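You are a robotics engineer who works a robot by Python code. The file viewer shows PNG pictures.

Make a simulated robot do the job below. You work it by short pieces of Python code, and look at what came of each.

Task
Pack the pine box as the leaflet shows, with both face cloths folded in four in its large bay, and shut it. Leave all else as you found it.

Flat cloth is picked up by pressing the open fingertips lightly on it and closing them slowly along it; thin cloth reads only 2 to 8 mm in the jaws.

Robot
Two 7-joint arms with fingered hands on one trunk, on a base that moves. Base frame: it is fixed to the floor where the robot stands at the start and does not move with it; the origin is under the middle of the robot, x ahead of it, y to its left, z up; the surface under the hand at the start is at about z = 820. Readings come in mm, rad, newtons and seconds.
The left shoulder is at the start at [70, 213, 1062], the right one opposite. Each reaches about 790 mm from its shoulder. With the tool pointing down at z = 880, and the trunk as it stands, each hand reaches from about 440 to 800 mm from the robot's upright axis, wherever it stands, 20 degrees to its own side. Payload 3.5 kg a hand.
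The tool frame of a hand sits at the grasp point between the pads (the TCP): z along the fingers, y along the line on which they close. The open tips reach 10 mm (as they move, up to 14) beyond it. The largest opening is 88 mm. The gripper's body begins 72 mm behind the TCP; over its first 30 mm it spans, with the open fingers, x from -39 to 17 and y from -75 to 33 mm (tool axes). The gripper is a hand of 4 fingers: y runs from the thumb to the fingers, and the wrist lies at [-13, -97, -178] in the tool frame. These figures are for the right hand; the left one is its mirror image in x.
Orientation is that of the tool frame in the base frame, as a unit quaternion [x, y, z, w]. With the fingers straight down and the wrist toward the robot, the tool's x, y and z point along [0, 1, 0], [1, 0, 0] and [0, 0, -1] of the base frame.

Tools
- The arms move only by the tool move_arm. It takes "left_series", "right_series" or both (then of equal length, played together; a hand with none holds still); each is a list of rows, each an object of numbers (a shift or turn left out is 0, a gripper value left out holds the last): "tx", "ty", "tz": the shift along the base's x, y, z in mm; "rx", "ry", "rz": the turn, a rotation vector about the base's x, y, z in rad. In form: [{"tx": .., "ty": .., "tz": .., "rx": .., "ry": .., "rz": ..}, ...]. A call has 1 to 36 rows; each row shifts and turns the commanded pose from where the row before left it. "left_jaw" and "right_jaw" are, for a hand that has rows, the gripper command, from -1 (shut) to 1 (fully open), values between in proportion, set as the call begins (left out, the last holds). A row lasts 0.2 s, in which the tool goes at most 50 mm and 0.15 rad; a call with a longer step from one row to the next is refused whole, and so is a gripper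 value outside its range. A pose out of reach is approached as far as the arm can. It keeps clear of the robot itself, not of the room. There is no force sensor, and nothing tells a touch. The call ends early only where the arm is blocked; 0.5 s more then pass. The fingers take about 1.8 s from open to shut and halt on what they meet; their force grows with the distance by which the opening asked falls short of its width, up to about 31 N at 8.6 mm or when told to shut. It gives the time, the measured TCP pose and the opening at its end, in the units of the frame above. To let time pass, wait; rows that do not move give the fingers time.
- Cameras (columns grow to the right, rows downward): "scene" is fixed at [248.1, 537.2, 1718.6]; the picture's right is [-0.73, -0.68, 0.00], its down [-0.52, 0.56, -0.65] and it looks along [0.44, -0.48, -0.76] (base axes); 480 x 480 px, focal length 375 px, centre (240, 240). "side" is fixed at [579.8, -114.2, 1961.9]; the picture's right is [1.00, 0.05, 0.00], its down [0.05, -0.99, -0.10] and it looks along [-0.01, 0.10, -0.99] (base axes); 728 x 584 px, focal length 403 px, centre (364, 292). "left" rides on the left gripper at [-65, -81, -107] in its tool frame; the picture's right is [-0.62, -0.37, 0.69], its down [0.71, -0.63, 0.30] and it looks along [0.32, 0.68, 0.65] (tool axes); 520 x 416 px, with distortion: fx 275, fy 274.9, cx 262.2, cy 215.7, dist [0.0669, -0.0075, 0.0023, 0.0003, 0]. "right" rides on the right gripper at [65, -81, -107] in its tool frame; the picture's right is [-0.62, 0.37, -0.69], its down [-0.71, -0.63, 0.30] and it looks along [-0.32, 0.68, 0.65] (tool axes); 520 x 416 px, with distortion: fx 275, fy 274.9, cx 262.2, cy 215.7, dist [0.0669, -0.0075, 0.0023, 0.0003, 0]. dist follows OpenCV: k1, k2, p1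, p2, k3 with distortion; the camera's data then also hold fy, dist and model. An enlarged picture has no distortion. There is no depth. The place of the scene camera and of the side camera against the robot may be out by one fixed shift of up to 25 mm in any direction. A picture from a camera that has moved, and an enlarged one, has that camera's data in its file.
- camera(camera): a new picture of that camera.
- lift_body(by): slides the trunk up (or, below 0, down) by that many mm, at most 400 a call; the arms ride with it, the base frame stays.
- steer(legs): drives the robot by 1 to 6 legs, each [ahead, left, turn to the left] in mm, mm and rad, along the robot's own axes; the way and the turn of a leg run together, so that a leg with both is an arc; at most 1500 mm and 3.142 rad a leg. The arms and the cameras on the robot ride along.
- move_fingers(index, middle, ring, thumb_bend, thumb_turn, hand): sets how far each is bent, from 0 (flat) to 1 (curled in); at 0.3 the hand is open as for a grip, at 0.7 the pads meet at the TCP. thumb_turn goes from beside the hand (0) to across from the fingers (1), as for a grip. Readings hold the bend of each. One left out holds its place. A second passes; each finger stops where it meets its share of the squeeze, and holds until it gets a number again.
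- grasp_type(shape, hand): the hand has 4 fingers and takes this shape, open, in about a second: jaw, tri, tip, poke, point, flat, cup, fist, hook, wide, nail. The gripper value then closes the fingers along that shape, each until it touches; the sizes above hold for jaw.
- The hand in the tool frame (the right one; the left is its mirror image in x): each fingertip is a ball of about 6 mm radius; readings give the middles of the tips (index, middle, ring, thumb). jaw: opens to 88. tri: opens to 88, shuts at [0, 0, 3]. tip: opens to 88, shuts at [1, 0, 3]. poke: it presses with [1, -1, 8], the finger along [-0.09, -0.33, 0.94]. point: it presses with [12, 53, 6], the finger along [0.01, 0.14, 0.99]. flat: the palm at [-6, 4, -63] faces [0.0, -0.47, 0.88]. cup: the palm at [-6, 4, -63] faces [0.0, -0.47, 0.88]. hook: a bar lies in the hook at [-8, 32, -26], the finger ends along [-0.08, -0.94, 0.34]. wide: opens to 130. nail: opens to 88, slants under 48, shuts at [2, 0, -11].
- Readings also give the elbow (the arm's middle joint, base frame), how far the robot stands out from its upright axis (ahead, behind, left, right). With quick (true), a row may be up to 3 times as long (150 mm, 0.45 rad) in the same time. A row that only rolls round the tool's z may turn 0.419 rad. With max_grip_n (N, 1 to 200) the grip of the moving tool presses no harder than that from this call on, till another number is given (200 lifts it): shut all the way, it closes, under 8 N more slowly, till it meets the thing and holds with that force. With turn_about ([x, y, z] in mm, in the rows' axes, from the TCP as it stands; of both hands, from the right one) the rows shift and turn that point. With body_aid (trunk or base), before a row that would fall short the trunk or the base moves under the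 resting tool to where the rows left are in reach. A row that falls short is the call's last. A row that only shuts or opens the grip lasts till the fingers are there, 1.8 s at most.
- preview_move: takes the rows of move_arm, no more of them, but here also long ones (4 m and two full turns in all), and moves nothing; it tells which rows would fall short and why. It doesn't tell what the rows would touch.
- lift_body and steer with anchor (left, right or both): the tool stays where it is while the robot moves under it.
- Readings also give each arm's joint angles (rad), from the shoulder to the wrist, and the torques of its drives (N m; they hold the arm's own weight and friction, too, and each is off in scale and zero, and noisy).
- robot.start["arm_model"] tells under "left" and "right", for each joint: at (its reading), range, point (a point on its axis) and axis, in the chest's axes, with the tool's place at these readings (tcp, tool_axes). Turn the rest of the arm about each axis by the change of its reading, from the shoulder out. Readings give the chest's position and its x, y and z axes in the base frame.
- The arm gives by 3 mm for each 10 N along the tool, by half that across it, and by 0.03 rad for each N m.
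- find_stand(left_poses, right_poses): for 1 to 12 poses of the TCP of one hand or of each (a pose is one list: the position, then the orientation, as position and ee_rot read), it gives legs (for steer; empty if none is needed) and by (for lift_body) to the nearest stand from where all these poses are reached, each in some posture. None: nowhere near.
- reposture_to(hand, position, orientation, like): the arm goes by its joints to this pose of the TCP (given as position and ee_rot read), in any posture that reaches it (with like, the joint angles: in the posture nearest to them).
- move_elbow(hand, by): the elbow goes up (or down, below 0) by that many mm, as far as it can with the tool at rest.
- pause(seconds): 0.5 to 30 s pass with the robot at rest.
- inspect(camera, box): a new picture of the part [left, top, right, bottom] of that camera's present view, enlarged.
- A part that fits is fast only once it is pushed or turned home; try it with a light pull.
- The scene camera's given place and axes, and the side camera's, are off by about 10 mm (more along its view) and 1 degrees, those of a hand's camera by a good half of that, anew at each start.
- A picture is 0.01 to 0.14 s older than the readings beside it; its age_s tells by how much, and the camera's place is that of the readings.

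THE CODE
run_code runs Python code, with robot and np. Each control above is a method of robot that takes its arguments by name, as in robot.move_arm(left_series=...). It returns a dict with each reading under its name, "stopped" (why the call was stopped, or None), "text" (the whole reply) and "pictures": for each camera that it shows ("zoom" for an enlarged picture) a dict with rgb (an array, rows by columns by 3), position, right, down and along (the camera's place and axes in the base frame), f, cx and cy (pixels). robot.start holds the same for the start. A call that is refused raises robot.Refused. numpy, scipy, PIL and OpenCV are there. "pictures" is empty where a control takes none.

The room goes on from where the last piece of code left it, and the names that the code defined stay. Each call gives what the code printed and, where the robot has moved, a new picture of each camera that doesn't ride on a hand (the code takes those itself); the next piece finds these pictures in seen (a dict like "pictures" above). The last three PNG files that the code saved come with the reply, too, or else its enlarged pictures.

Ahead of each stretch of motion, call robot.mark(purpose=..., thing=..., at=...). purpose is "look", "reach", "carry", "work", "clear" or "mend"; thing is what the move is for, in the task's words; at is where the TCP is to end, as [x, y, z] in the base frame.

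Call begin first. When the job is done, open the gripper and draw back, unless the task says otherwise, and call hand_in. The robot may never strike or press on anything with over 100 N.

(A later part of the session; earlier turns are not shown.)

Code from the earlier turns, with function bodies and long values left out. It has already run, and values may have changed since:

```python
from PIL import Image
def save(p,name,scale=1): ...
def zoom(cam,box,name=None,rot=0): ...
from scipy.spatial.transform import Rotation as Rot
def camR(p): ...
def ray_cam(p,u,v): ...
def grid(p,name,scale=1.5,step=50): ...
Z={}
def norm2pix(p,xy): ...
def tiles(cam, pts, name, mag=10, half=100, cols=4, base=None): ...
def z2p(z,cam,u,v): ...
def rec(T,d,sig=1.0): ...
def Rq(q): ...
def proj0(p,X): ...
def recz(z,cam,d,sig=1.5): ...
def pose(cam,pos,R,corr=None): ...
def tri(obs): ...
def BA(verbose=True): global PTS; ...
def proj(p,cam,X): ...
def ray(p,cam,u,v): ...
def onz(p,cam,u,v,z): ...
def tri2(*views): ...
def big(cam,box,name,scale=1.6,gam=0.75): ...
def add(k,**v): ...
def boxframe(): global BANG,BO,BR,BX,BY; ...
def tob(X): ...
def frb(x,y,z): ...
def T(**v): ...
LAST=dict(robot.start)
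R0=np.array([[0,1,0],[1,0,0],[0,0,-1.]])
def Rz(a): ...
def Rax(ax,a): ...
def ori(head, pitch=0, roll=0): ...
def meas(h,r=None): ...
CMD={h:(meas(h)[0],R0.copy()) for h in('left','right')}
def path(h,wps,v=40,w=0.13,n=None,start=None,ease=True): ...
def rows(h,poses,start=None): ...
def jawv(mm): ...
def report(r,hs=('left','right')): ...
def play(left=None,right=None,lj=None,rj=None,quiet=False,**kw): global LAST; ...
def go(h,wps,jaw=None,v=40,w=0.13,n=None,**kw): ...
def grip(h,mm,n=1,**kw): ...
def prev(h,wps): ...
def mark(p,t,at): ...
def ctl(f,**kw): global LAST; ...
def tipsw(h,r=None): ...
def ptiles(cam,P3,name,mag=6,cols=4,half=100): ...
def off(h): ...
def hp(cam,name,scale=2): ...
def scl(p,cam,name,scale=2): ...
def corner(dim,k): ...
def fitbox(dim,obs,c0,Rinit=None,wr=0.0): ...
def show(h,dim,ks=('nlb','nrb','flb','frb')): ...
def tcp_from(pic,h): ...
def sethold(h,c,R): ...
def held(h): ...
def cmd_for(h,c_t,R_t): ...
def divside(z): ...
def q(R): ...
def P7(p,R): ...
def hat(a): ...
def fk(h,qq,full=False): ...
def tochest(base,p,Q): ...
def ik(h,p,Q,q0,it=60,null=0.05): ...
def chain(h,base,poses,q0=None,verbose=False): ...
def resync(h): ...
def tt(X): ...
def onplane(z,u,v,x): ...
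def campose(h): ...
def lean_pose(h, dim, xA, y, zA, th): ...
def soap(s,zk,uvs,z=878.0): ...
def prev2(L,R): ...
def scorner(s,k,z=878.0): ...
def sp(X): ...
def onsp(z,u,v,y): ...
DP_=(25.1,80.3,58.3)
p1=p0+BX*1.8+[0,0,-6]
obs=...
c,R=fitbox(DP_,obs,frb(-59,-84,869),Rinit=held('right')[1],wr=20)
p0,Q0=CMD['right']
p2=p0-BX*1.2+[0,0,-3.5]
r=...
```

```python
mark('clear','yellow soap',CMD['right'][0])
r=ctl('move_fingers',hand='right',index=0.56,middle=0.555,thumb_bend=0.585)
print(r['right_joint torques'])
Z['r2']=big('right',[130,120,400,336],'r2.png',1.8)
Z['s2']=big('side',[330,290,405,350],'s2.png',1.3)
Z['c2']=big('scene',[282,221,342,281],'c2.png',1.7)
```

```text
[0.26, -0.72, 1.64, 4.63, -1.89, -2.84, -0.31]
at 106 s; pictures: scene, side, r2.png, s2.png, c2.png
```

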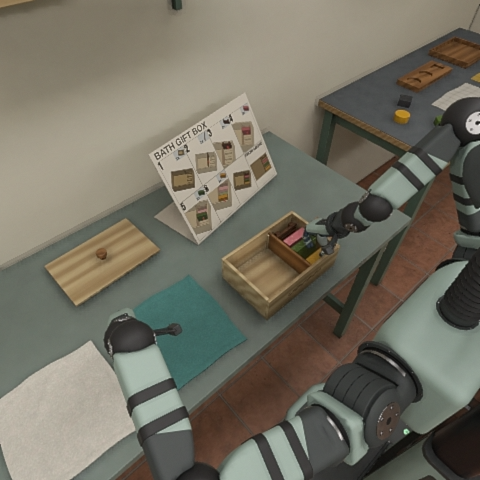

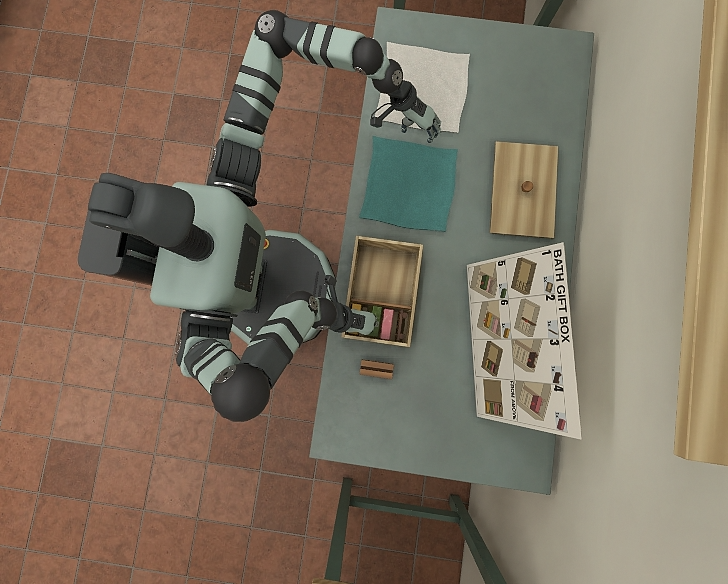

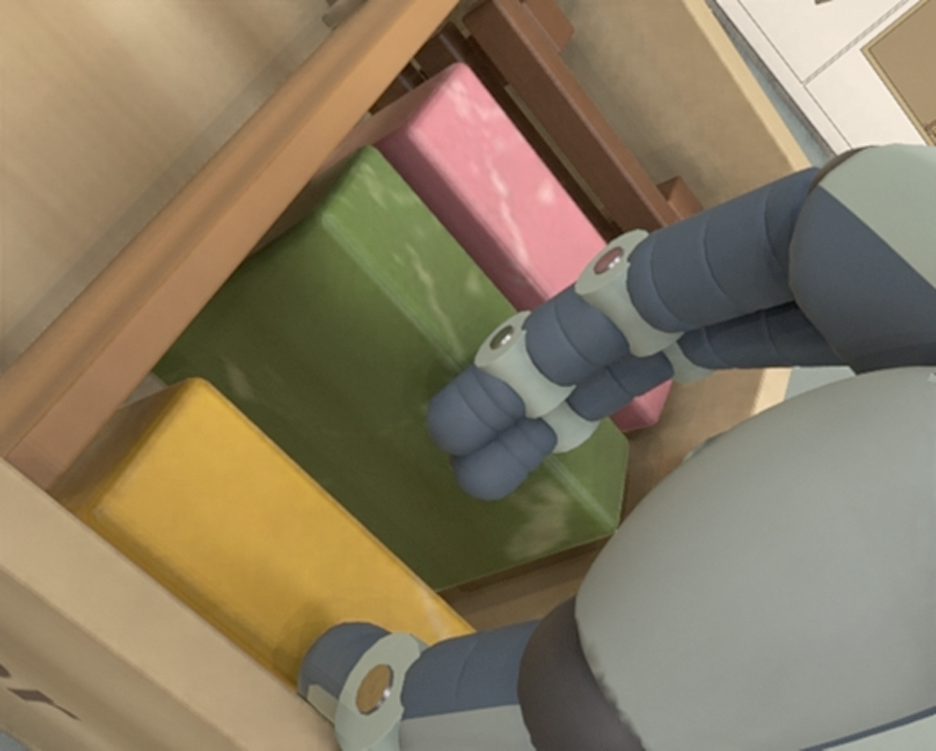

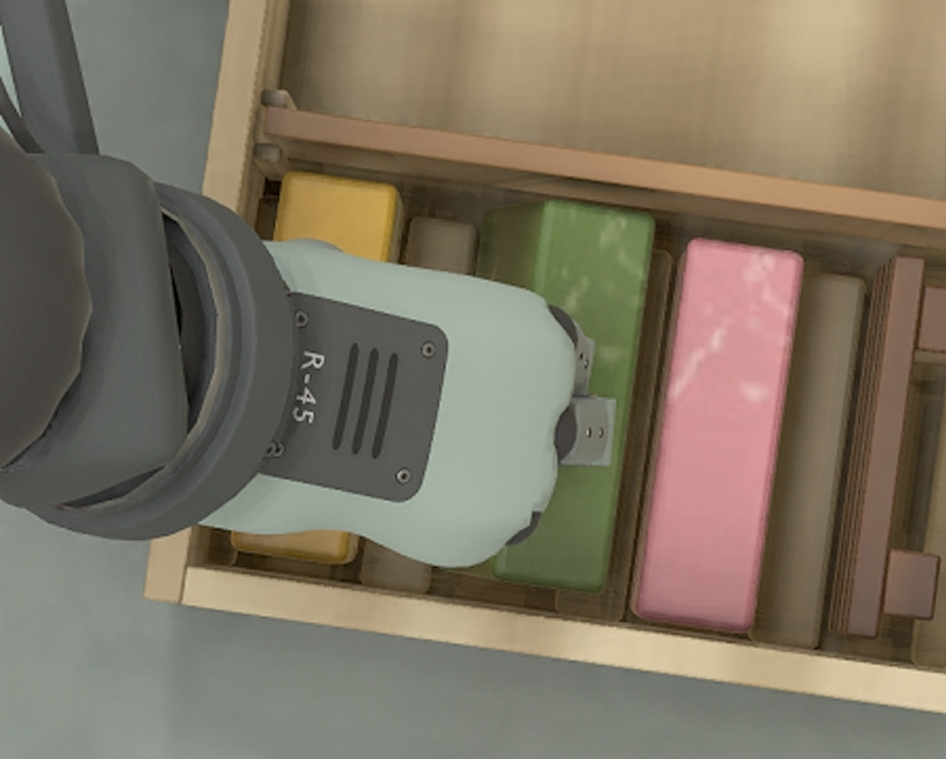

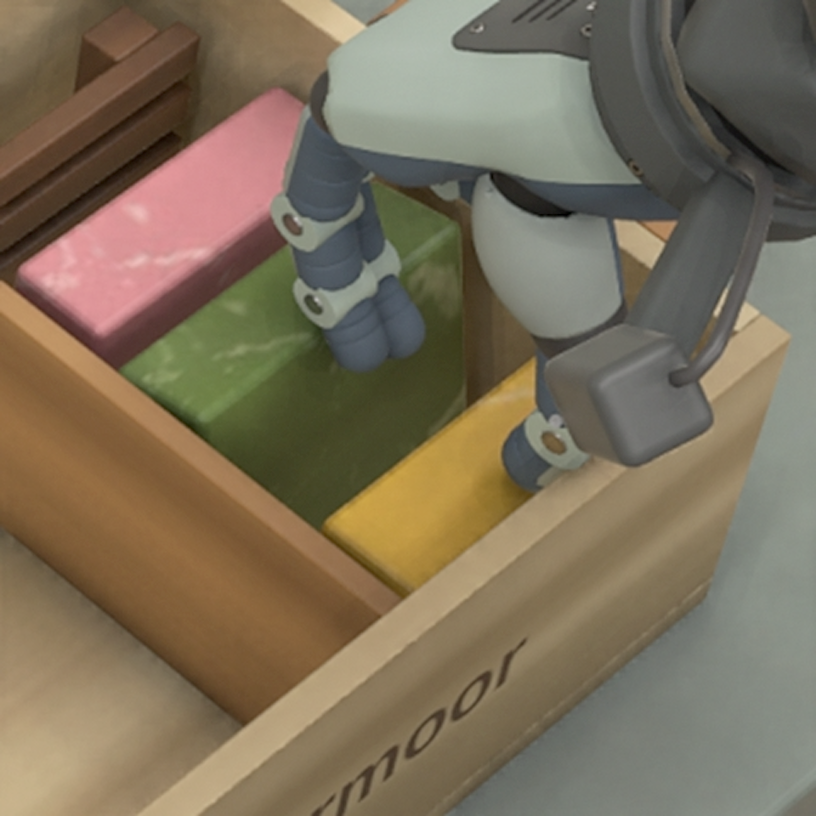

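```python
p0,Q0=CMD['right']
p2=p0+[0,0,70]
mark('clear','yellow soap',p2)
r=play(right=[(p0+[0,0,d]-BX*min(d,20)*0.1,Q0) for d in (4,9,15,23,36,55,70)])
Z['r2']=big('right',[130,120,400,336],'r2.png',1.8)
Z['s2']=big('side',[330,290,420,355],'s2.png',1.3)
Z['c2']=big('scene',[270,205,342,277],'c2.png',1.7)
```

```text
right t 107.8 pos [555.9 -92.  958.4] err [ 0.86 -0.37 -1.68] roterr [-0.33 -0.01 -0.08] open 58.1 stopped None
   tips [[5.2, 20.2, 2.4], [-9.1, 22.4, 2.3], [-21.2, -6.8, -46.5], [-2.4, -51.1, -2.0]] bend [0.56, 0.55, 0.95, 0.07, 1.0] q [2.759, 0.288, 0.881, 2.327, 0.864, -0.162, 0.325]
at 108 s; pictures: scene, side, r2.png, s2.png, c2.png
```

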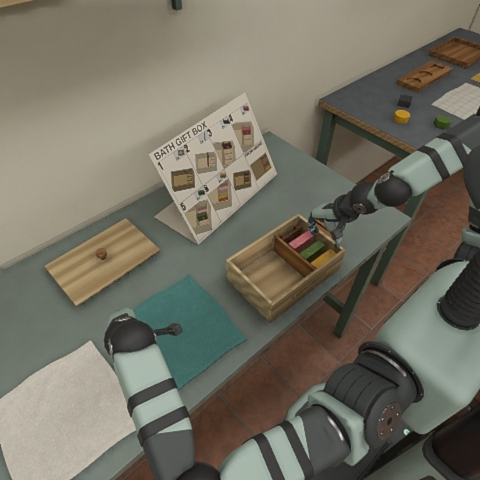

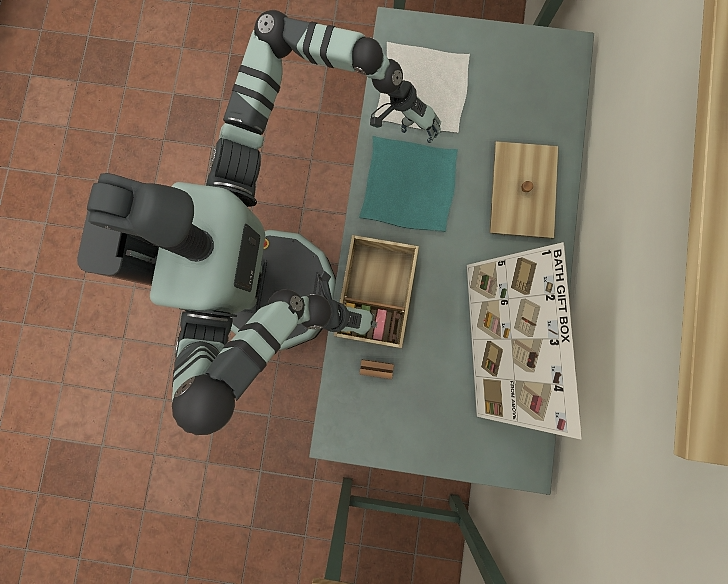

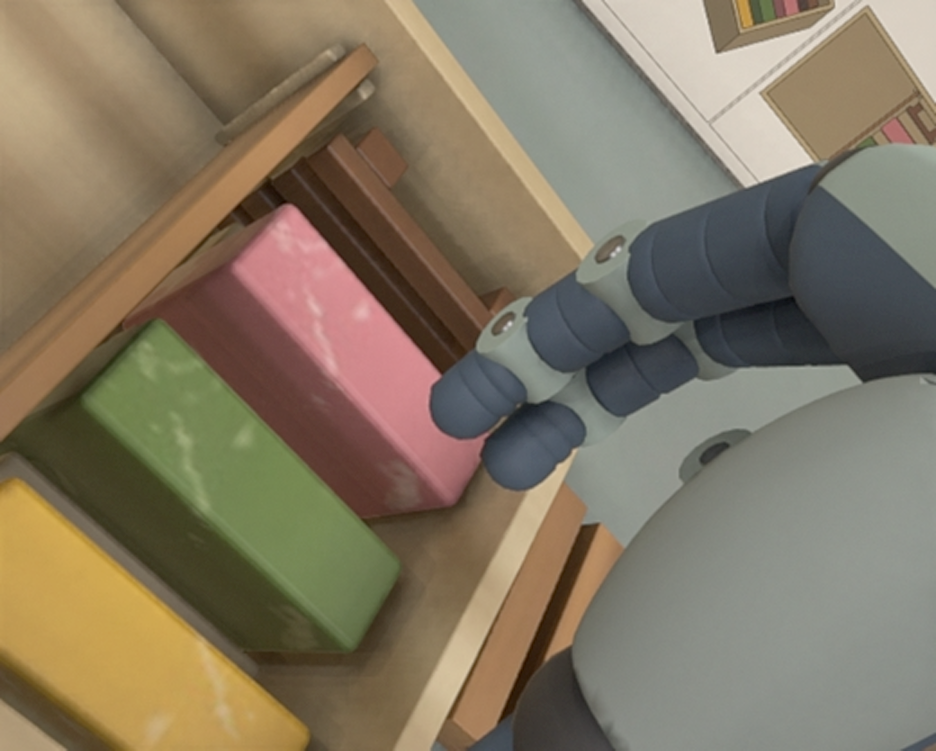

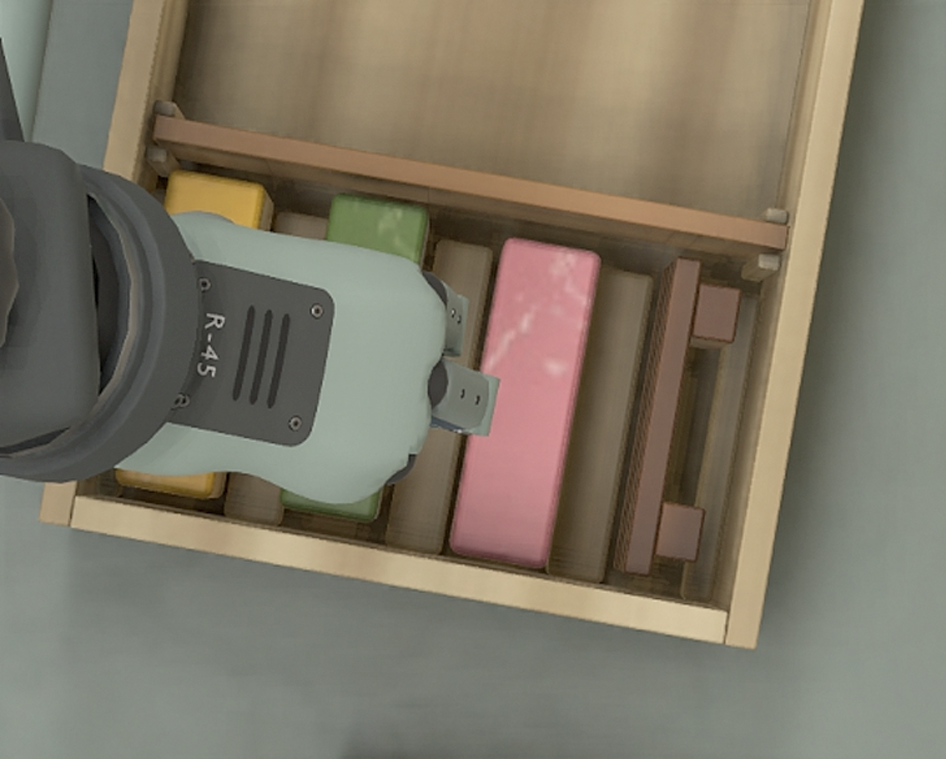

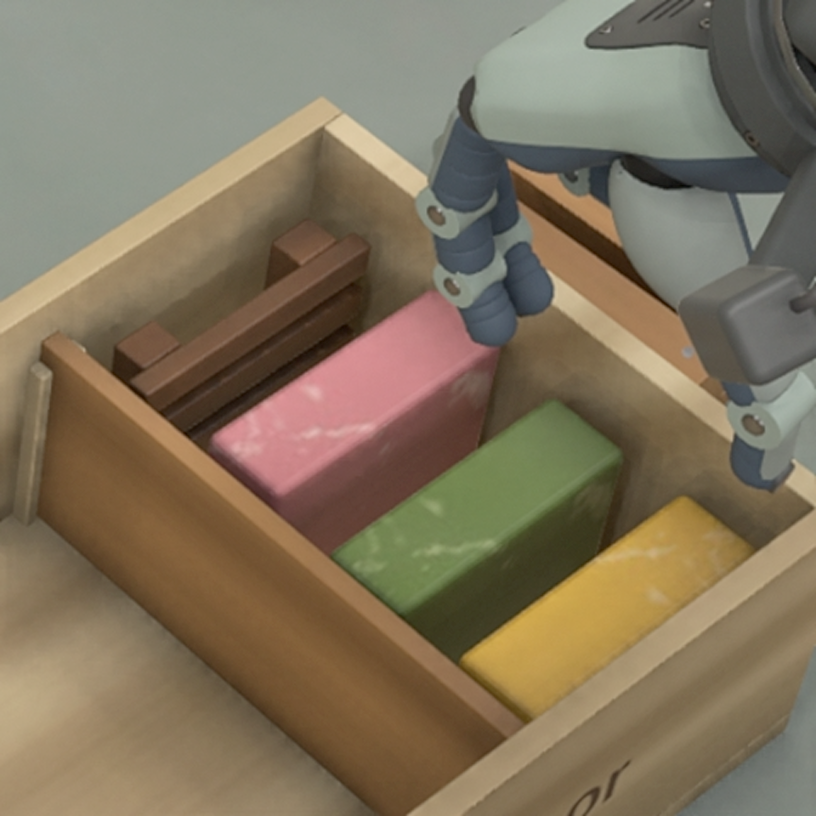

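```python
Pb={'nl':frb(-89.5-20,136,906.7),'fl':frb(89.5-20,136,906.7),'fr':frb(89.5-22,-136,906.7),'nr':frb(-89.5-22,-136,906.7)}
TS=ptiles('side',Pb,'ts.png',mag=6,cols=4,half=100)
TC=ptiles('scene',Pb,'tc.png',mag=6,cols=4,half=100)
```

```text
at 108 s; pictures: ts.png, tc.png
```

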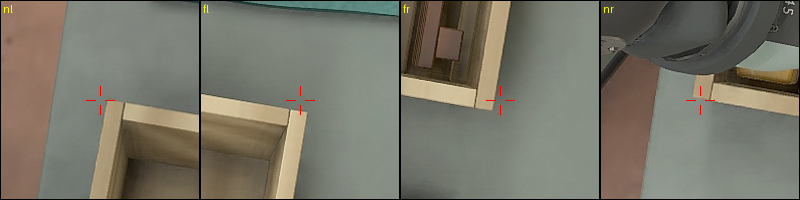

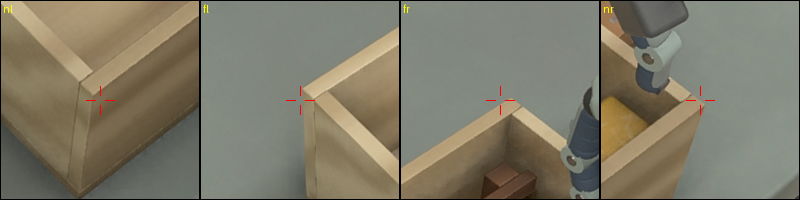

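```python
def tray(t,u,v):
    n=t['n0']+(np.array([u,v])-np.array(t['c']))/t['F']; b=t['base']
    P,R=pose(t['cam'],np.array(b['position'],float),camR(b)); d=R.T@np.r_[n,1]; return P,d/np.linalg.norm(d)
def ton(t,u,v,z):
    P,d=tray(t,u,v); return P+d*(z-P[2])/d[2]
S={'nl':(106.5,100.5),'fl':(307,113),'fr':(492,110),'nr':(693,97.5)}
C={'nl':(93,95.5),'fl':(301.5,89.5),'fr':(512,98.5),'nr':(705,105)}
old=(BO.copy(),BR.copy())
for k in S:
    a=ton(TS[k],*S[k],906.7); b=ton(TC[k],*C[k],906.7); print(k,a,b); PTS['box_'+k]=(a+b)/2
boxframe(); BD=np.degrees(BANG); print(BO,BD, 'moved',BO-old[0]); print([tob(PTS['box_'+k]) for k in S])
Pc={k:PTS[k] for k in ('te_nl','te_fl','te_fr','te_nr','wh_nr','wh_fr','lid_nl','lid_fr')}
TS=ptiles('side',Pc,'ts.png',mag=6,cols=4,half=100)
Z['s3']=big('side',[340,30,500,250],'s3.png',1.3)
```

```text
nl [526.76 131.55 906.7 ] [527.22 131.93 906.7 ]
fl [705.62 111.02 906.7 ] [705.88 112.08 906.7 ]
fr [ 674.34 -158.7   906.7 ] [ 673.96 -159.18  906.7 ]
nr [ 496.05 -138.39  906.7 ] [ 495.93 -138.43  906.7 ]
[600.72 -13.52   0.  ] -6.566970933322615 moved [-20.88  -0.42   0.  ]
[array([-89.86, 135.87, 906.7 ]), array([ 90.04, 136.25, 906.7 ]), array([  89.58, -136.07,  906.7 ]), array([ -89.76, -136.05,  906.7 ])]
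at 108 s; pictures: ts.png, s3.png
```

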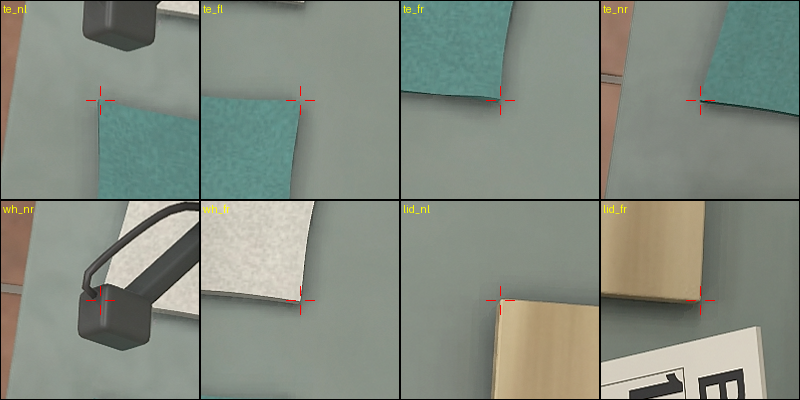

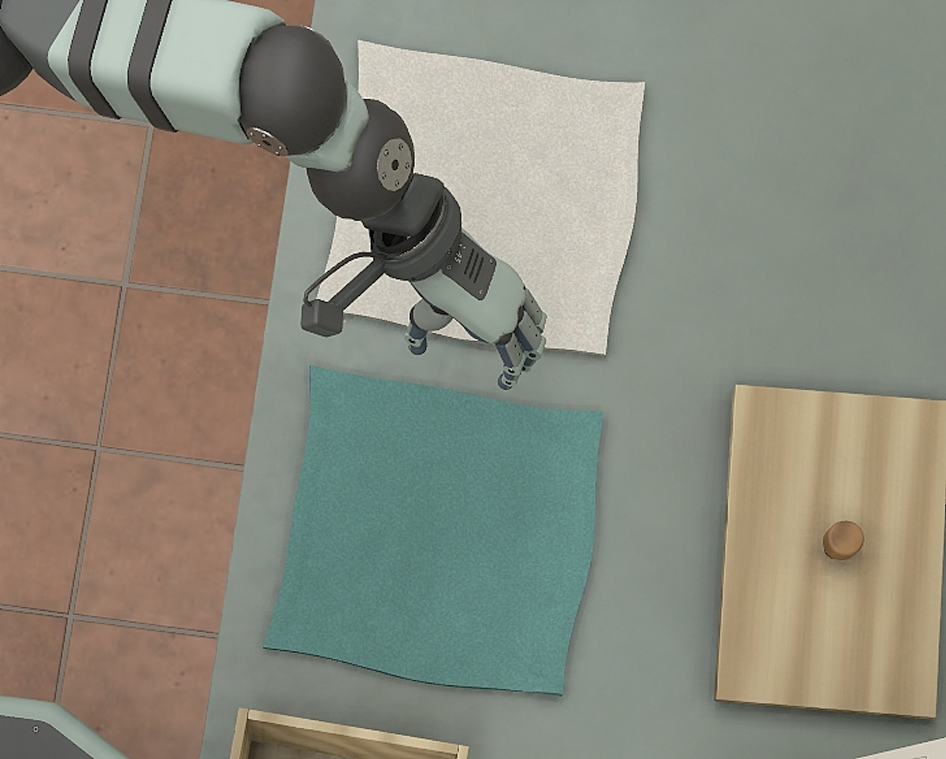

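```python
z=Z['s3']
for k,uv in {'wh_nl':(358,40.5),'wh_fl':(645.5,82.5),'wh_fr':(606,353.5),'te_nl':(310,365.5),'te_fl':(603.5,411.5),'te_fr':(562,693),'te_nr':(263.5,647)}.items():
    X=onz(z,'side',*uv,823.6); print(k,X,PTS.get(k)); 
    if k in('wh_nl','wh_fl'): PTS[k]=X
def clothframe(n):
    a,b,c,d=[PTS[n+'_'+k] for k in('nl','fl','fr','nr')]
    ex=(b-a+c-d); ey=(a-d+b-c); ang=np.degrees((np.arctan2(ex[1],ex[0])+np.arctan2(-ey[0],ey[1]))/2)
    return (a+b+c+d)/4,ang
wc,wa=clothframe('wh'); tc,ta=clothframe('te'); print(wc,wa,tc,ta)
print(LAST['left_fingertips'],LAST['left_opening'],LAST['left_bend'])
print(LAST['robot x, y, heading'],LAST['chest position'])
def foldposes(c,a):
    R=Rz(a); f=lambda x,y,z: np.r_[(c+R@[x,y,0])[:2],z]
    L=[(f(0,95,880),ori(a-5)),(f(0,95,830),ori(a-5)),(f(40,95,935),ori(a-5,5)),(f(-45,95,845),ori(a-5,22)),(f(-90,95,900),ori(a-5,22))]
    Rr=[(f(0,-95,880),ori(a+5)),(f(0,-95,830),ori(a+5)),(f(40,-95,935),ori(a+5,5)),(f(-45,-95,845),ori(a+5,22)),(f(-90,-95,900),ori(a+5,22)),
        (f(-20,0,900),ori(a+45)),(f(-20,0,880),ori(a+90)),(f(-20,0,832),ori(a+90)),(f(-20,0,940),ori(a+90)),(f(-20,-100,1030),ori(a+60)),
        (frb(50,48,1030),ori(BD)),(frb(55,48,930),ori(BD)),(frb(-30,48,850),ori(BD)),(frb(-30,48,960),ori(BD))]
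    return L,Rr
Lw,Rw=foldposes(wc,wa); Lt,Rt=foldposes(tc,ta)
for base in [(215,480,-5,1061),(200,470,-5,1120),(215,470,-5,1180),(170,470,-5,1120),(200,420,-5,1120),(200,420,5,1120)]:
    a=chain('left',base,Lw+Lt); b=chain('right',base,Rw+Rt)
    print(base,'L',' '.join('%.0f/%.2f'%(e,m) for e,m,j in a)); print('   R',' '.join('%.0f/%.2f(%d)'%(e,m,j+1) for e,m,j in b))
```

```text
wh_nl [589.17 751.37 823.6 ] None
wh_fl [840.89 724.25 823.6 ] None
wh_fr [815.79 476.24 823.6 ] [815.03 475.96 823.7 ]
te_nl [564.31 452.51 823.6 ] [564.76 452.71 823.84]
te_fl [815.58 424.67 823.6 ] [814.96 425.38 823.53]
te_fr [790.23 179.01 823.6 ] [790.52 177.45 824.21]
te_nr [539.57 204.42 823.6 ] [538.9  204.41 823.5 ]
[702.33 613.92 823.57] -6.0641647527949205 [677.29 314.99 823.77] -5.981312425581157
[[-4.5, 35.6, 4.3], [9.1, 36.2, 3.6], [23.0, 35.6, 0.1], [-0.5, -36.7, 1.8]] 59.2 [0.43, 0.43, 0.43, 0.44, 0.99]
[167.9, 38.5, -0.081] [167.7, 39.9, 1061.7]
(215, 480, -5, 1061) L 0/0.34 0/0.35 0/0.42 20/0.03 182/0.03 0/0.40 0/0.37 0/0.43 2/0.03 6/0.03
   R 0/0.23(2) 0/0.20(2) 0/0.25(2) 54/0.03(2) 58/0.03(2) 0/0.27(2) 0/0.33(2) 0/0.33(2) 0/0.34(2) 0/0.63(5) 0/0.07(5) 0/0.22(5) 0/0.31(4) 79/0.03(5) 0/0.29(4) 0/0.30(4) 0/0.41(4) 72/0.03(4) 276/0.03(4) 0/0.35(4) 0/0.65(4) 0/0.66(4) 0/0.68(4) 0/0.37(5) 0/0.07(5) 0/0.22(5) 0/0.31(4) 79/0.03(5)
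(200, 470, -5, 1120) L 0/0.43 0/0.47 0/0.52 0/0.16 77/0.03 0/0.41 0/0.40 0/0.44 1/0.03 49/0.03
   R 0/0.18(2) 0/0.18(2) 0/0.21(2) 77/0.03(2) 119/0.03(2) 0/0.22(2) 0/0.26(2) 0/0.24(2) 0/0.28(2) 0/0.62(2) 0/0.18(5) 0/0.42(5) 0/0.36(4) 0/0.12(5) 0/0.37(4) 0/0.42(4) 0/0.45(4) 0/0.09(4) 160/0.03(4) 0/0.41(4) 0/0.73(4) 0/0.77(4) 0/0.71(4) 0/0.51(5) 0/0.18(5) 0/0.42(5) 0/0.36(4) 0/0.12(5)
(215, 470, -5, 1180) L 0/0.42 0/0.51 0/0.47 0/0.27 15/0.03 0/0.31 0/0.30 0/0.22 0/0.41 0/0.18
   R 0/0.17(2) 0/0.20(2) 0/0.20(2) 119/0.03(2) 205/0.03(2) 0/0.23(2) 0/0.27(2) 0/0.24(2) 0/0.29(2) 0/0.63(2) 0/0.25(5) 0/0.59(5) 0/0.40(4) 0/0.29(4) 0/0.37(4) 0/0.46(4) 0/0.42(4) 0/0.21(4) 83/0.03(4) 0/0.41(4) 0/0.73(4) 0/0.79(4) 0/0.65(4) 0/0.49(4) 0/0.25(5) 0/0.59(5) 0/0.40(4) 0/0.29(4)
(170, 470, -5, 1120) L 0/0.55 0/0.60 0/0.63 0/0.26 2/0.03 0/0.44 0/0.43 0/0.45 0/0.15 1/0.03
   R 0/0.19(2) 0/0.20(2) 0/0.20(2) 12/0.03(2) 74/0.03(2) 0/0.20(2) 0/0.19(2) 0/0.17(2) 0/0.21(2) 0/0.58(2) 0/0.28(5) 0/0.50(5) 0/0.46(4) 0/0.18(5) 0/0.50(4) 0/0.54(4) 0/0.59(4) 0/0.18(4) 74/0.03(4) 0/0.54(4) 0/0.87(4) 0/0.91(4) 0/0.79(1) 0/0.60(5) 0/0.28(5) 0/0.50(5) 0/0.46(4) 0/0.18(5)
(200, 420, -5, 1120) L 0/0.49 0/0.53 0/0.56 0/0.23 6/0.03 0/0.52 0/0.54 0/0.53 0/0.04 50/0.03
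   R 0/0.04(2) 0/0.05(2) 0/0.06(2) 135/0.03(2) 179/0.03(2) 0/0.06(2) 0/0.08(2) 0/0.06(2) 0/0.09(2) 0/0.46(2) 0/0.21(5) 0/0.42(5) 0/0.23(4) 0/0.09(5) 0/0.36(4) 0/0.41(4) 0/0.44(4) 0/0.08(4) 160/0.03(4) 312/0.03(3) 531/0.03(3) 529/0.03(3) 532/0.03(3) 604/0.03(3) 334/0.03(3) 352/0.03(3) 319/0.03(3) 251/0.03(3)
(200, 420, 5, 1120) L 0/0.61 0/0.66 0/0.71 0/0.33 0/0.11 0/0.41 0/0.41 0/0.43 0/0.14 9/0.03
   R 0/0.19(2) 0/0.19(2) 0/0.22(2) 95/0.03(2) 126/0.03(2) 0/0.26(2) 0/0.36(2) 0/0.34(2) 0/0.37(2) 0/0.64(5) 92/0.03(5) 0/0.20(5) 0/0.15(4) 0/0.10(4) 0/0.20(4) 0/0.26(4) 0/0.28(4) 47/0.03(4) 294/0.03(4) 0/0.27(4) 0/0.56(4) 0/0.60(4) 0/0.54(4) 0/0.34(5) 92/0.03(5) 0/0.20(5) 0/0.15(4) 0/0.10(4)
at 108 s; pictures: none, as the robot has not moved
```

```python
def foldposes(c,a):
    R=Rz(a); f=lambda x,y,z: np.r_[(c+R@[x,y,0])[:2],z]
    L=[(f(0,95,880),ori(a-5)),(f(0,95,830),ori(a-5)),(f(65,95,935),ori(a-5,8)),(f(-20,95,845),ori(a-5,14)),(f(-55,95,880),ori(a-5,4))]
    Rr=[(f(0,-95,880),ori(a+5)),(f(0,-95,830),ori(a+5)),(f(65,-95,935),ori(a+5,8)),(f(-20,-95,845),ori(a+5,14)),(f(-55,-95,880),ori(a+5,4)),
        (f(-10,-40,900),ori(a+45)),(f(10,0,880),ori(a+90)),(f(10,0,832),ori(a+90)),(f(10,0,940),ori(a+90)),(f(0,-100,1000),ori(a+60)),
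        (frb(50,48,1020),ori(BD)),(frb(55,48,930),ori(BD)),(frb(-30,48,850),ori(BD)),(frb(-30,48,950),ori(BD,-5))]
    return L,Rr
Lw,Rw=foldposes(wc,wa); Lt,Rt=foldposes(tc,ta)
res=[]
for x in (140,170,200):
  for y in (440,480,520):
    for hd in (-5,3):
      for zz in (1110,1160):
        base=(x,y,hd,zz)
        a=chain('left',base,Lw+Lt); b=chain('right',base,Rw+Rt)
        res.append((min(m for e,m,j in a+b),max(e for e,m,j in a+b),base,' '.join('%.2f(%d)'%(m,j+1) for e,m,j in a),' '.join('%.2f(%d)'%(m,j+1) for e,m,j in b)))
res.sort(key=lambda r:(-r[0],r[1]))
for r in res[:6]: print(r[:3]); print('  L',r[3]); print('  R',r[4])
```

```text
(np.float64(0.22666965352915297), np.float64(5.201077852785609e-13), (170, 520, -5, 1160))
  L 0.56(4) 0.63(4) 0.71(4) 0.41(4) 0.30(4) 0.30(2) 0.32(2) 0.33(2) 0.30(2) 0.24(2)
  R 0.33(2) 0.35(2) 0.36(2) 0.28(2) 0.25(2) 0.46(2) 0.27(2) 0.23(2) 0.29(2) 0.70(2) 0.38(5) 0.64(5) 0.65(4) 0.30(5) 0.57(4) 0.63(4) 0.71(4) 0.41(4) 0.30(4) 0.65(4) 0.96(2) 0.87(2) 0.83(1) 0.54(1) 0.42(5) 0.65(5) 0.65(4) 0.30(5)
(np.float64(0.22307936646099735), np.float64(7.828138804045047e-13), (140, 480, 3, 1160))
  L 0.84(4) 0.90(4) 0.95(5) 0.65(4) 0.55(4) 0.28(2) 0.30(2) 0.28(2) 0.41(2) 0.30(2)
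  R 0.35(2) 0.37(2) 0.39(2) 0.30(2) 0.27(2) 0.49(2) 0.29(2) 0.25(2) 0.32(2) 0.73(2) 0.24(5) 0.54(5) 0.56(4) 0.22(5) 0.55(4) 0.61(4) 0.69(4) 0.39(4) 0.28(4) 0.62(4) 0.99(4) 0.92(4) 0.81(1) 0.57(1) 0.25(5) 0.54(5) 0.56(4) 0.22(5)
(np.float64(0.17858244998779904), np.float64(5.5915723886863e-13), (200, 520, -5, 1160))
  L 0.44(4) 0.51(4) 0.58(4) 0.31(4) 0.19(4) 0.27(2) 0.29(2) 0.31(2) 0.19(2) 0.18(2)
  R 0.31(2) 0.33(2) 0.36(2) 0.18(2) 0.20(2) 0.48(2) 0.35(2) 0.32(2) 0.37(2) 0.75(4) 0.28(5) 0.57(5) 0.56(4) 0.25(5) 0.45(4) 0.51(4) 0.58(4) 0.31(4) 0.19(4) 0.52(4) 0.94(4) 0.95(2) 0.78(1) 0.59(1) 0.29(5) 0.57(5) 0.56(4) 0.25(5)
(np.float64(0.15571932660685495), np.float64(4.973379471382648e-13), (170, 520, 3, 1160))
  L 0.69(4) 0.76(4) 0.85(4) 0.52(4) 0.41(4) 0.17(2) 0.20(2) 0.18(2) 0.30(2) 0.16(2)
  R 0.43(2) 0.45(2) 0.49(2) 0.29(2) 0.32(2) 0.61(2) 0.49(2) 0.46(2) 0.52(2) 0.73(4) 0.16(5) 0.50(5) 0.59(4) 0.27(5) 0.47(4) 0.53(4) 0.60(4) 0.32(4) 0.21(4) 0.54(4) 0.96(4) 1.01(4) 0.72(1) 0.56(1) 0.16(5) 0.50(5) 0.59(4) 0.27(5)
(np.float64(0.15375232784558124), np.float64(7.348927779571558e-13), (140, 520, -5, 1110))
  L 0.66(4) 0.70(4) 0.74(5) 0.45(4) 0.38(4) 0.31(2) 0.31(2) 0.31(2) 0.32(2) 0.29(2)
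  R 0.32(2) 0.33(2) 0.34(2) 0.31(2) 0.30(2) 0.44(2) 0.18(2) 0.15(2) 0.20(2) 0.62(2) 0.40(5) 0.58(5) 0.64(5) 0.23(5) 0.64(5) 0.69(4) 0.71(5) 0.44(4) 0.37(4) 0.76(4) 0.83(4) 0.79(4) 0.81(1) 0.54(1) 0.46(5) 0.60(5) 0.64(5) 0.23(5)
(np.float64(0.15052071489864888), np.float64(6.881945610319987e-13), (140, 520, 3, 1160))
  L 0.83(4) 0.90(4) 0.92(5) 0.64(4) 0.54(4) 0.16(2) 0.19(2) 0.15(2) 0.33(2) 0.20(2)
  R 0.45(2) 0.46(2) 0.49(2) 0.37(5) 0.37(2) 0.59(2) 0.42(2) 0.39(2) 0.45(2) 0.84(5) 0.26(5) 0.56(5) 0.68(4) 0.25(5) 0.59(4) 0.65(4) 0.72(5) 0.42(4) 0.32(4) 0.67(4) 0.95(4) 0.89(4) 0.78(1) 0.42(1) 0.27(5) 0.56(5) 0.68(4) 0.25(5)
at 108 s; pictures: none, as the robot has not moved
```

```python
def cf(c,a): return lambda x,y,z: np.r_[(c+Rz(a)@[x,y,0])[:2],z]
fw=cf(wc,wa); ft=cf(tc,ta)
mark('reach','white face cloth',fw(0,-95,832))
r=ctl('lift_body',by=100); print(r['stopped'],r['chest position'])
x,y,hd=LAST['robot x, y, heading']; d=Rz(-np.degrees(hd))@[170-x,520-y,0]
r=ctl('steer',legs=[[float(d[0]),float(d[1]),0.0]]); print(r['stopped'],r['robot x, y, heading'],r['chest position'])
for h in ('left','right'): resync(h); print(h,CMD[h][0],np.degrees(Rot.from_matrix(CMD[h][1]@R0.T).as_rotvec()))
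```

```text
None [167.5, 40.3, 1160.4]
None [167.7, 526.7, -0.092] [175.3, 529.0, 1161.8]
left [ 695.2  894.7 1029.8] [ -0.41  -0.08 -16.1 ]
right [ 561.3  396.2 1057.6] [-0.97  5.52 -7.38]
at 113 s; pictures: scene, side
```

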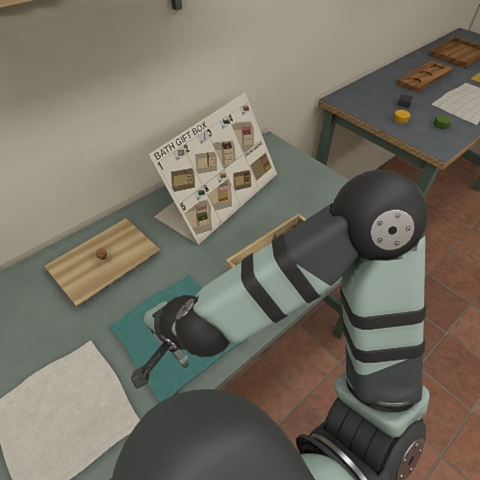

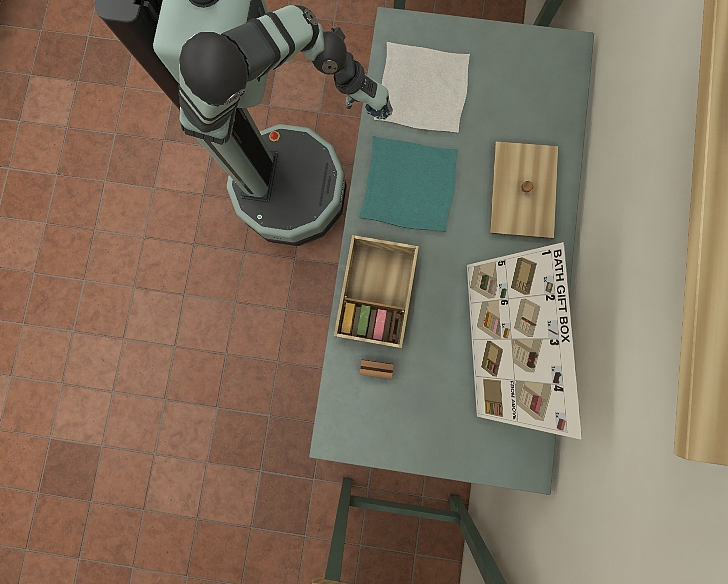

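```python
Z['s1']=big('side',[328,230,428,355],'s1.png',1.3)
z=zoom('side',[460,235,590,445]); Image.fromarray(np.rot90(z['rgb'],1)).resize((z['rgb'].shape[0]*2,z['rgb'].shape[1]*2),Image.BICUBIC).save('lf.png')
Z['r1']=hp('right','r1.png')
print(LAST['right_elbow'],LAST['left_elbow'],LAST['right_joint angles'],LAST['left_joint angles'])
Lp=[(fw(0,95,880),ori(wa-5)),(fw(0,95,830),ori(wa-5)),(fw(65,95,935),ori(wa-5,8)),(fw(-20,95,845),ori(wa-5,14)),(fw(-55,95,880),ori(wa-5,4))]
Rp=[(fw(0,-95,880),ori(wa+5)),(fw(0,-95,830),ori(wa+5)),(fw(65,-95,935),ori(wa+5,8)),(fw(-20,-95,845),ori(wa+5,14)),(fw(-55,-95,880),ori(wa+5,4))]
prev2(Lp,Rp)
```

```text
[347.4, 232.8, 1421.0] [350.0, 1007.4, 1226.8] [2.751, 0.293, 0.894, 2.325, 0.878, -0.164, 0.325] [2.639, 1.328, 0.703, 1.777, 1.065, -0.117, -1.312]
every row is in reach
at 113 s; pictures: scene, side, s1.png, lf.png, r1.png
```

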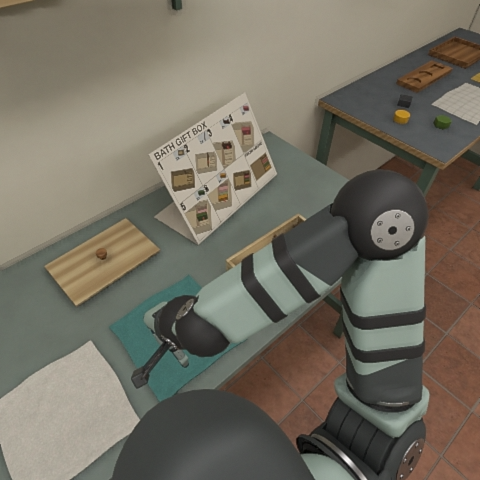

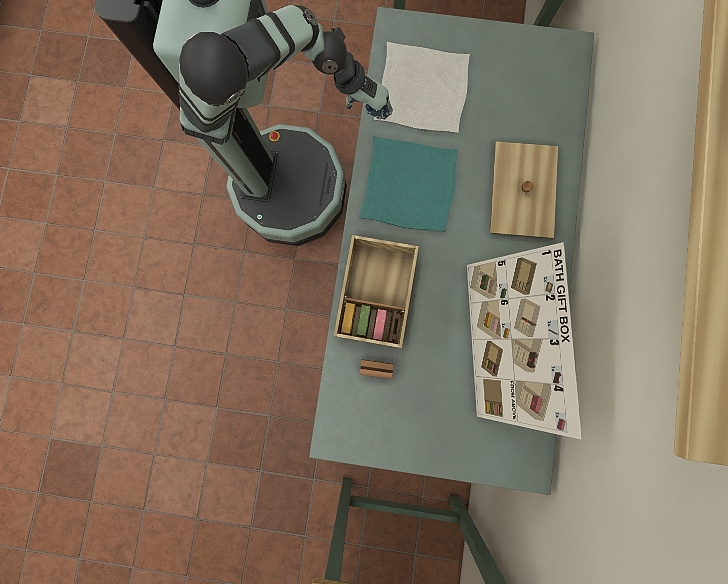

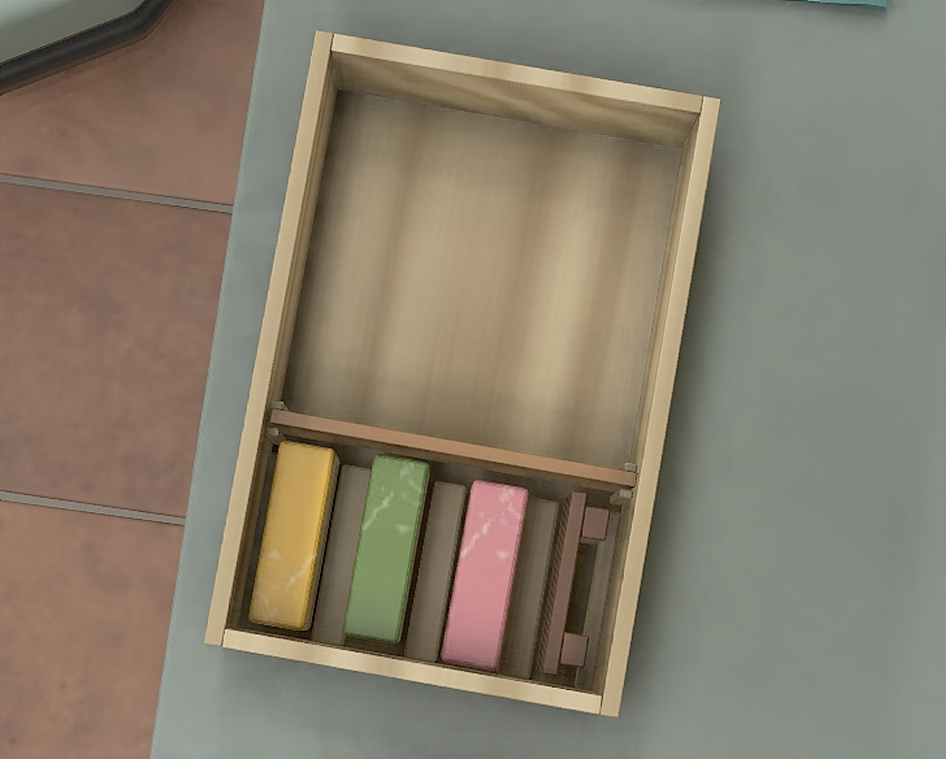

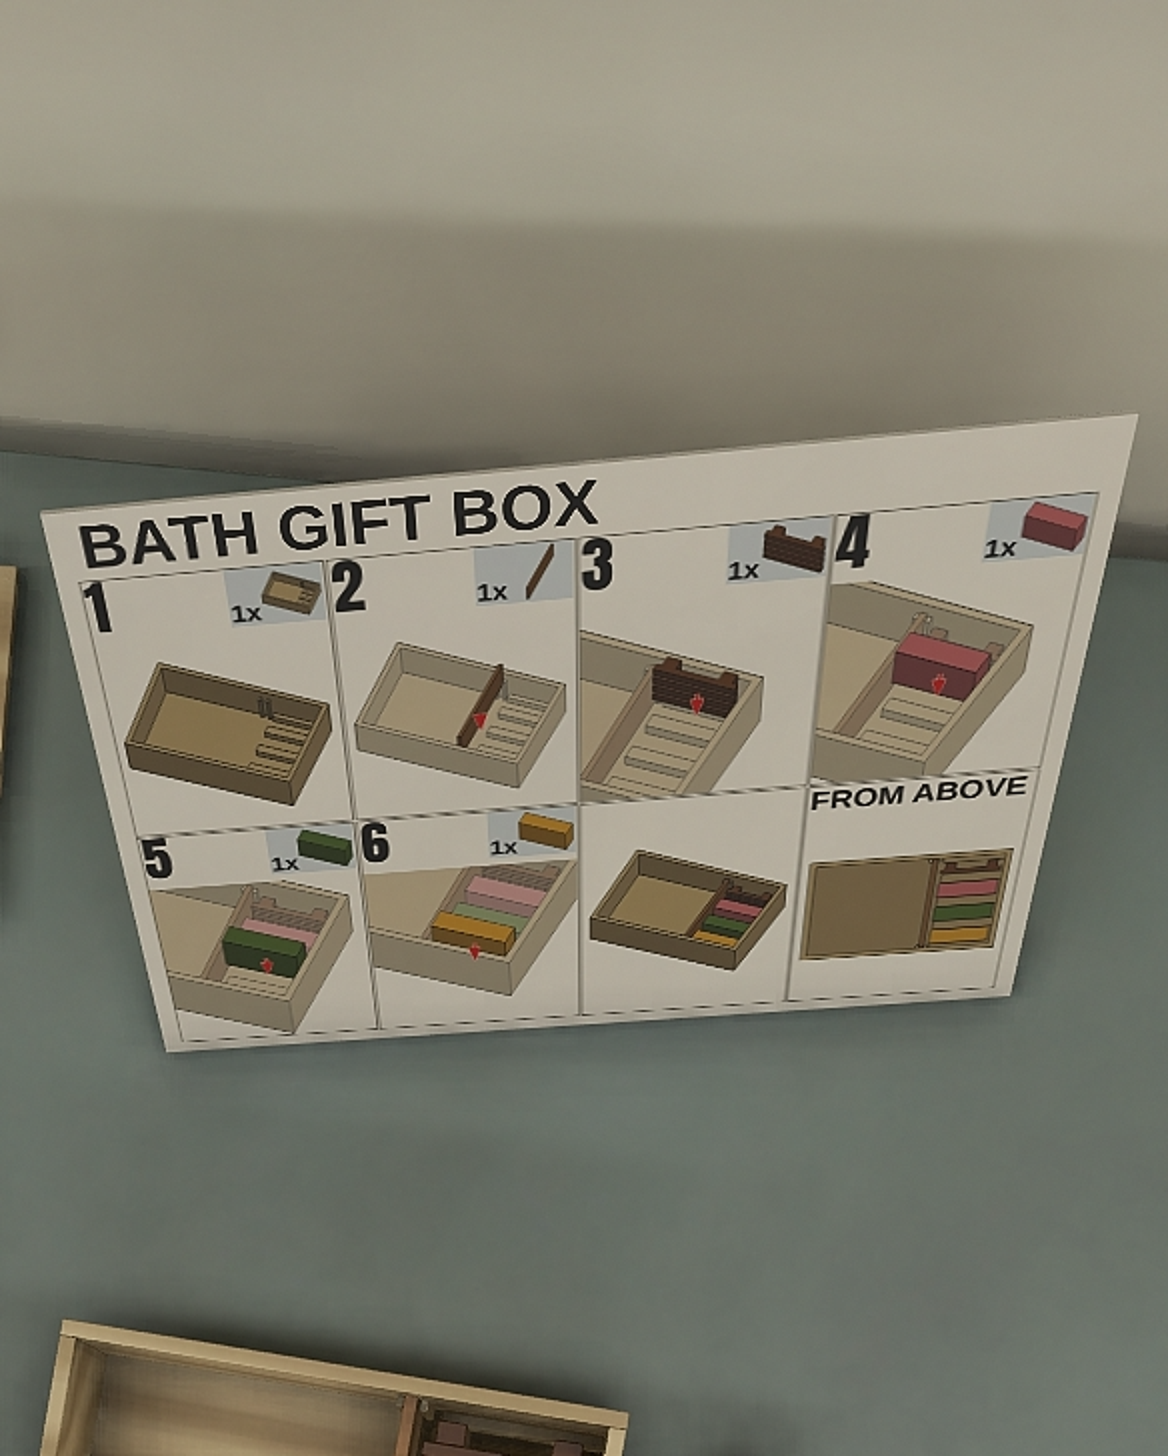

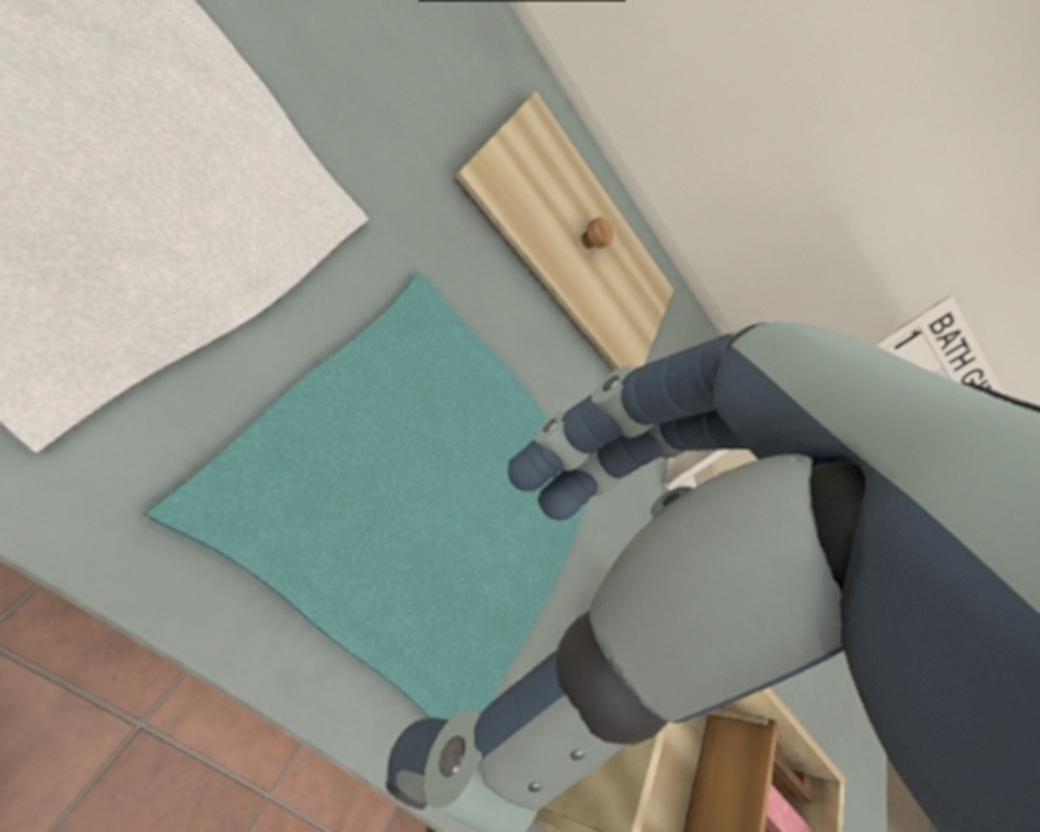

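```python
z=Z['s1']
for k,uv in dict(nl=(280,441),fl=(335,447),fr=(309,629),nr=(250,624)).items(): print(k,tob(onz(z,'side',*uv,887)))
QL=ori(wa-5,-1.5); QR=ori(wa+5,-1.5)
mark('reach','white face cloth',fw(0,-95,832))
Lp=path('left',[(fw(0,100,885),QL),(fw(0,95,843),QL)],v=40,n=9)
Rp=path('right',[(fw(-5,-100,885),QR),(fw(0,-95,843),QR)],v=40,n=9)
r=play(left=Lp,right=Rp,lj=60,rj=60)
Z['r1']=hp('right','r1.png'); Z['l1']=hp('left','l1.png')
Z['s1']=big('side',[350,20,500,160],'s1.png',1.3)
for h in ('left','right'): print(h,np.round(tipsw(h),1),LAST[h+'_joint torques'])
```

```text
nl [-74.62 -43.44 887.  ]
fl [-50.26 -41.87 887.  ]
fr [ -47.47 -122.36  887.  ]
nr [ -73.3 -124.7  887. ]
left t 115.6 pos [709.9 707.8 842. ] err [-2.47 -0.59 -1.  ] roterr [0.1  0.04 0.19] open 59.2 stopped None
   tips [[-4.5, 35.6, 4.3], [9.1, 36.2, 3.6], [23.0, 35.6, 0.1], [-0.5, -36.7, 1.8]] bend [0.43, 0.43, 0.43, 0.44, 0.99] q [1.927, 0.773, 0.724, 1.906, 0.55, 0.438, -0.707]
right t 115.6 pos [692.5 519.7 843.2] err [0.21 0.25 0.2 ] roterr [ 0.07 -0.12 -0.07] open 57.3 stopped None
   tips [[8.1, 35.9, 2.8], [-6.8, 35.6, 2.7], [-21.2, -6.8, -46.5], [0.3, -36.9, 2.3]] bend [0.43, 0.43, 0.95, 0.45, 0.99] q [1.95, -0.215, 0.73, 1.58, 0.738, 0.255, 0.162]
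left [[743.9 696.7 836.7]
 [747.1 709.9 837.4]
 [749.2 723.7 841. ]
 [673.7 714.2 841.2]] [13.35, -1.47, 6.21, -1.31, -0.44, 0.29, -0.02]
right [[728.5 527.1 839.5]
 [727.9 512.2 839.6]
 [686.4 498.6 889.8]
 [655.6 520.7 841.8]] [12.81, 2.44, 3.08, -2.55, -0.03, 0.35, 0.08]
at 116 s; pictures: scene, side, r1.png, l1.png, s1.png
```

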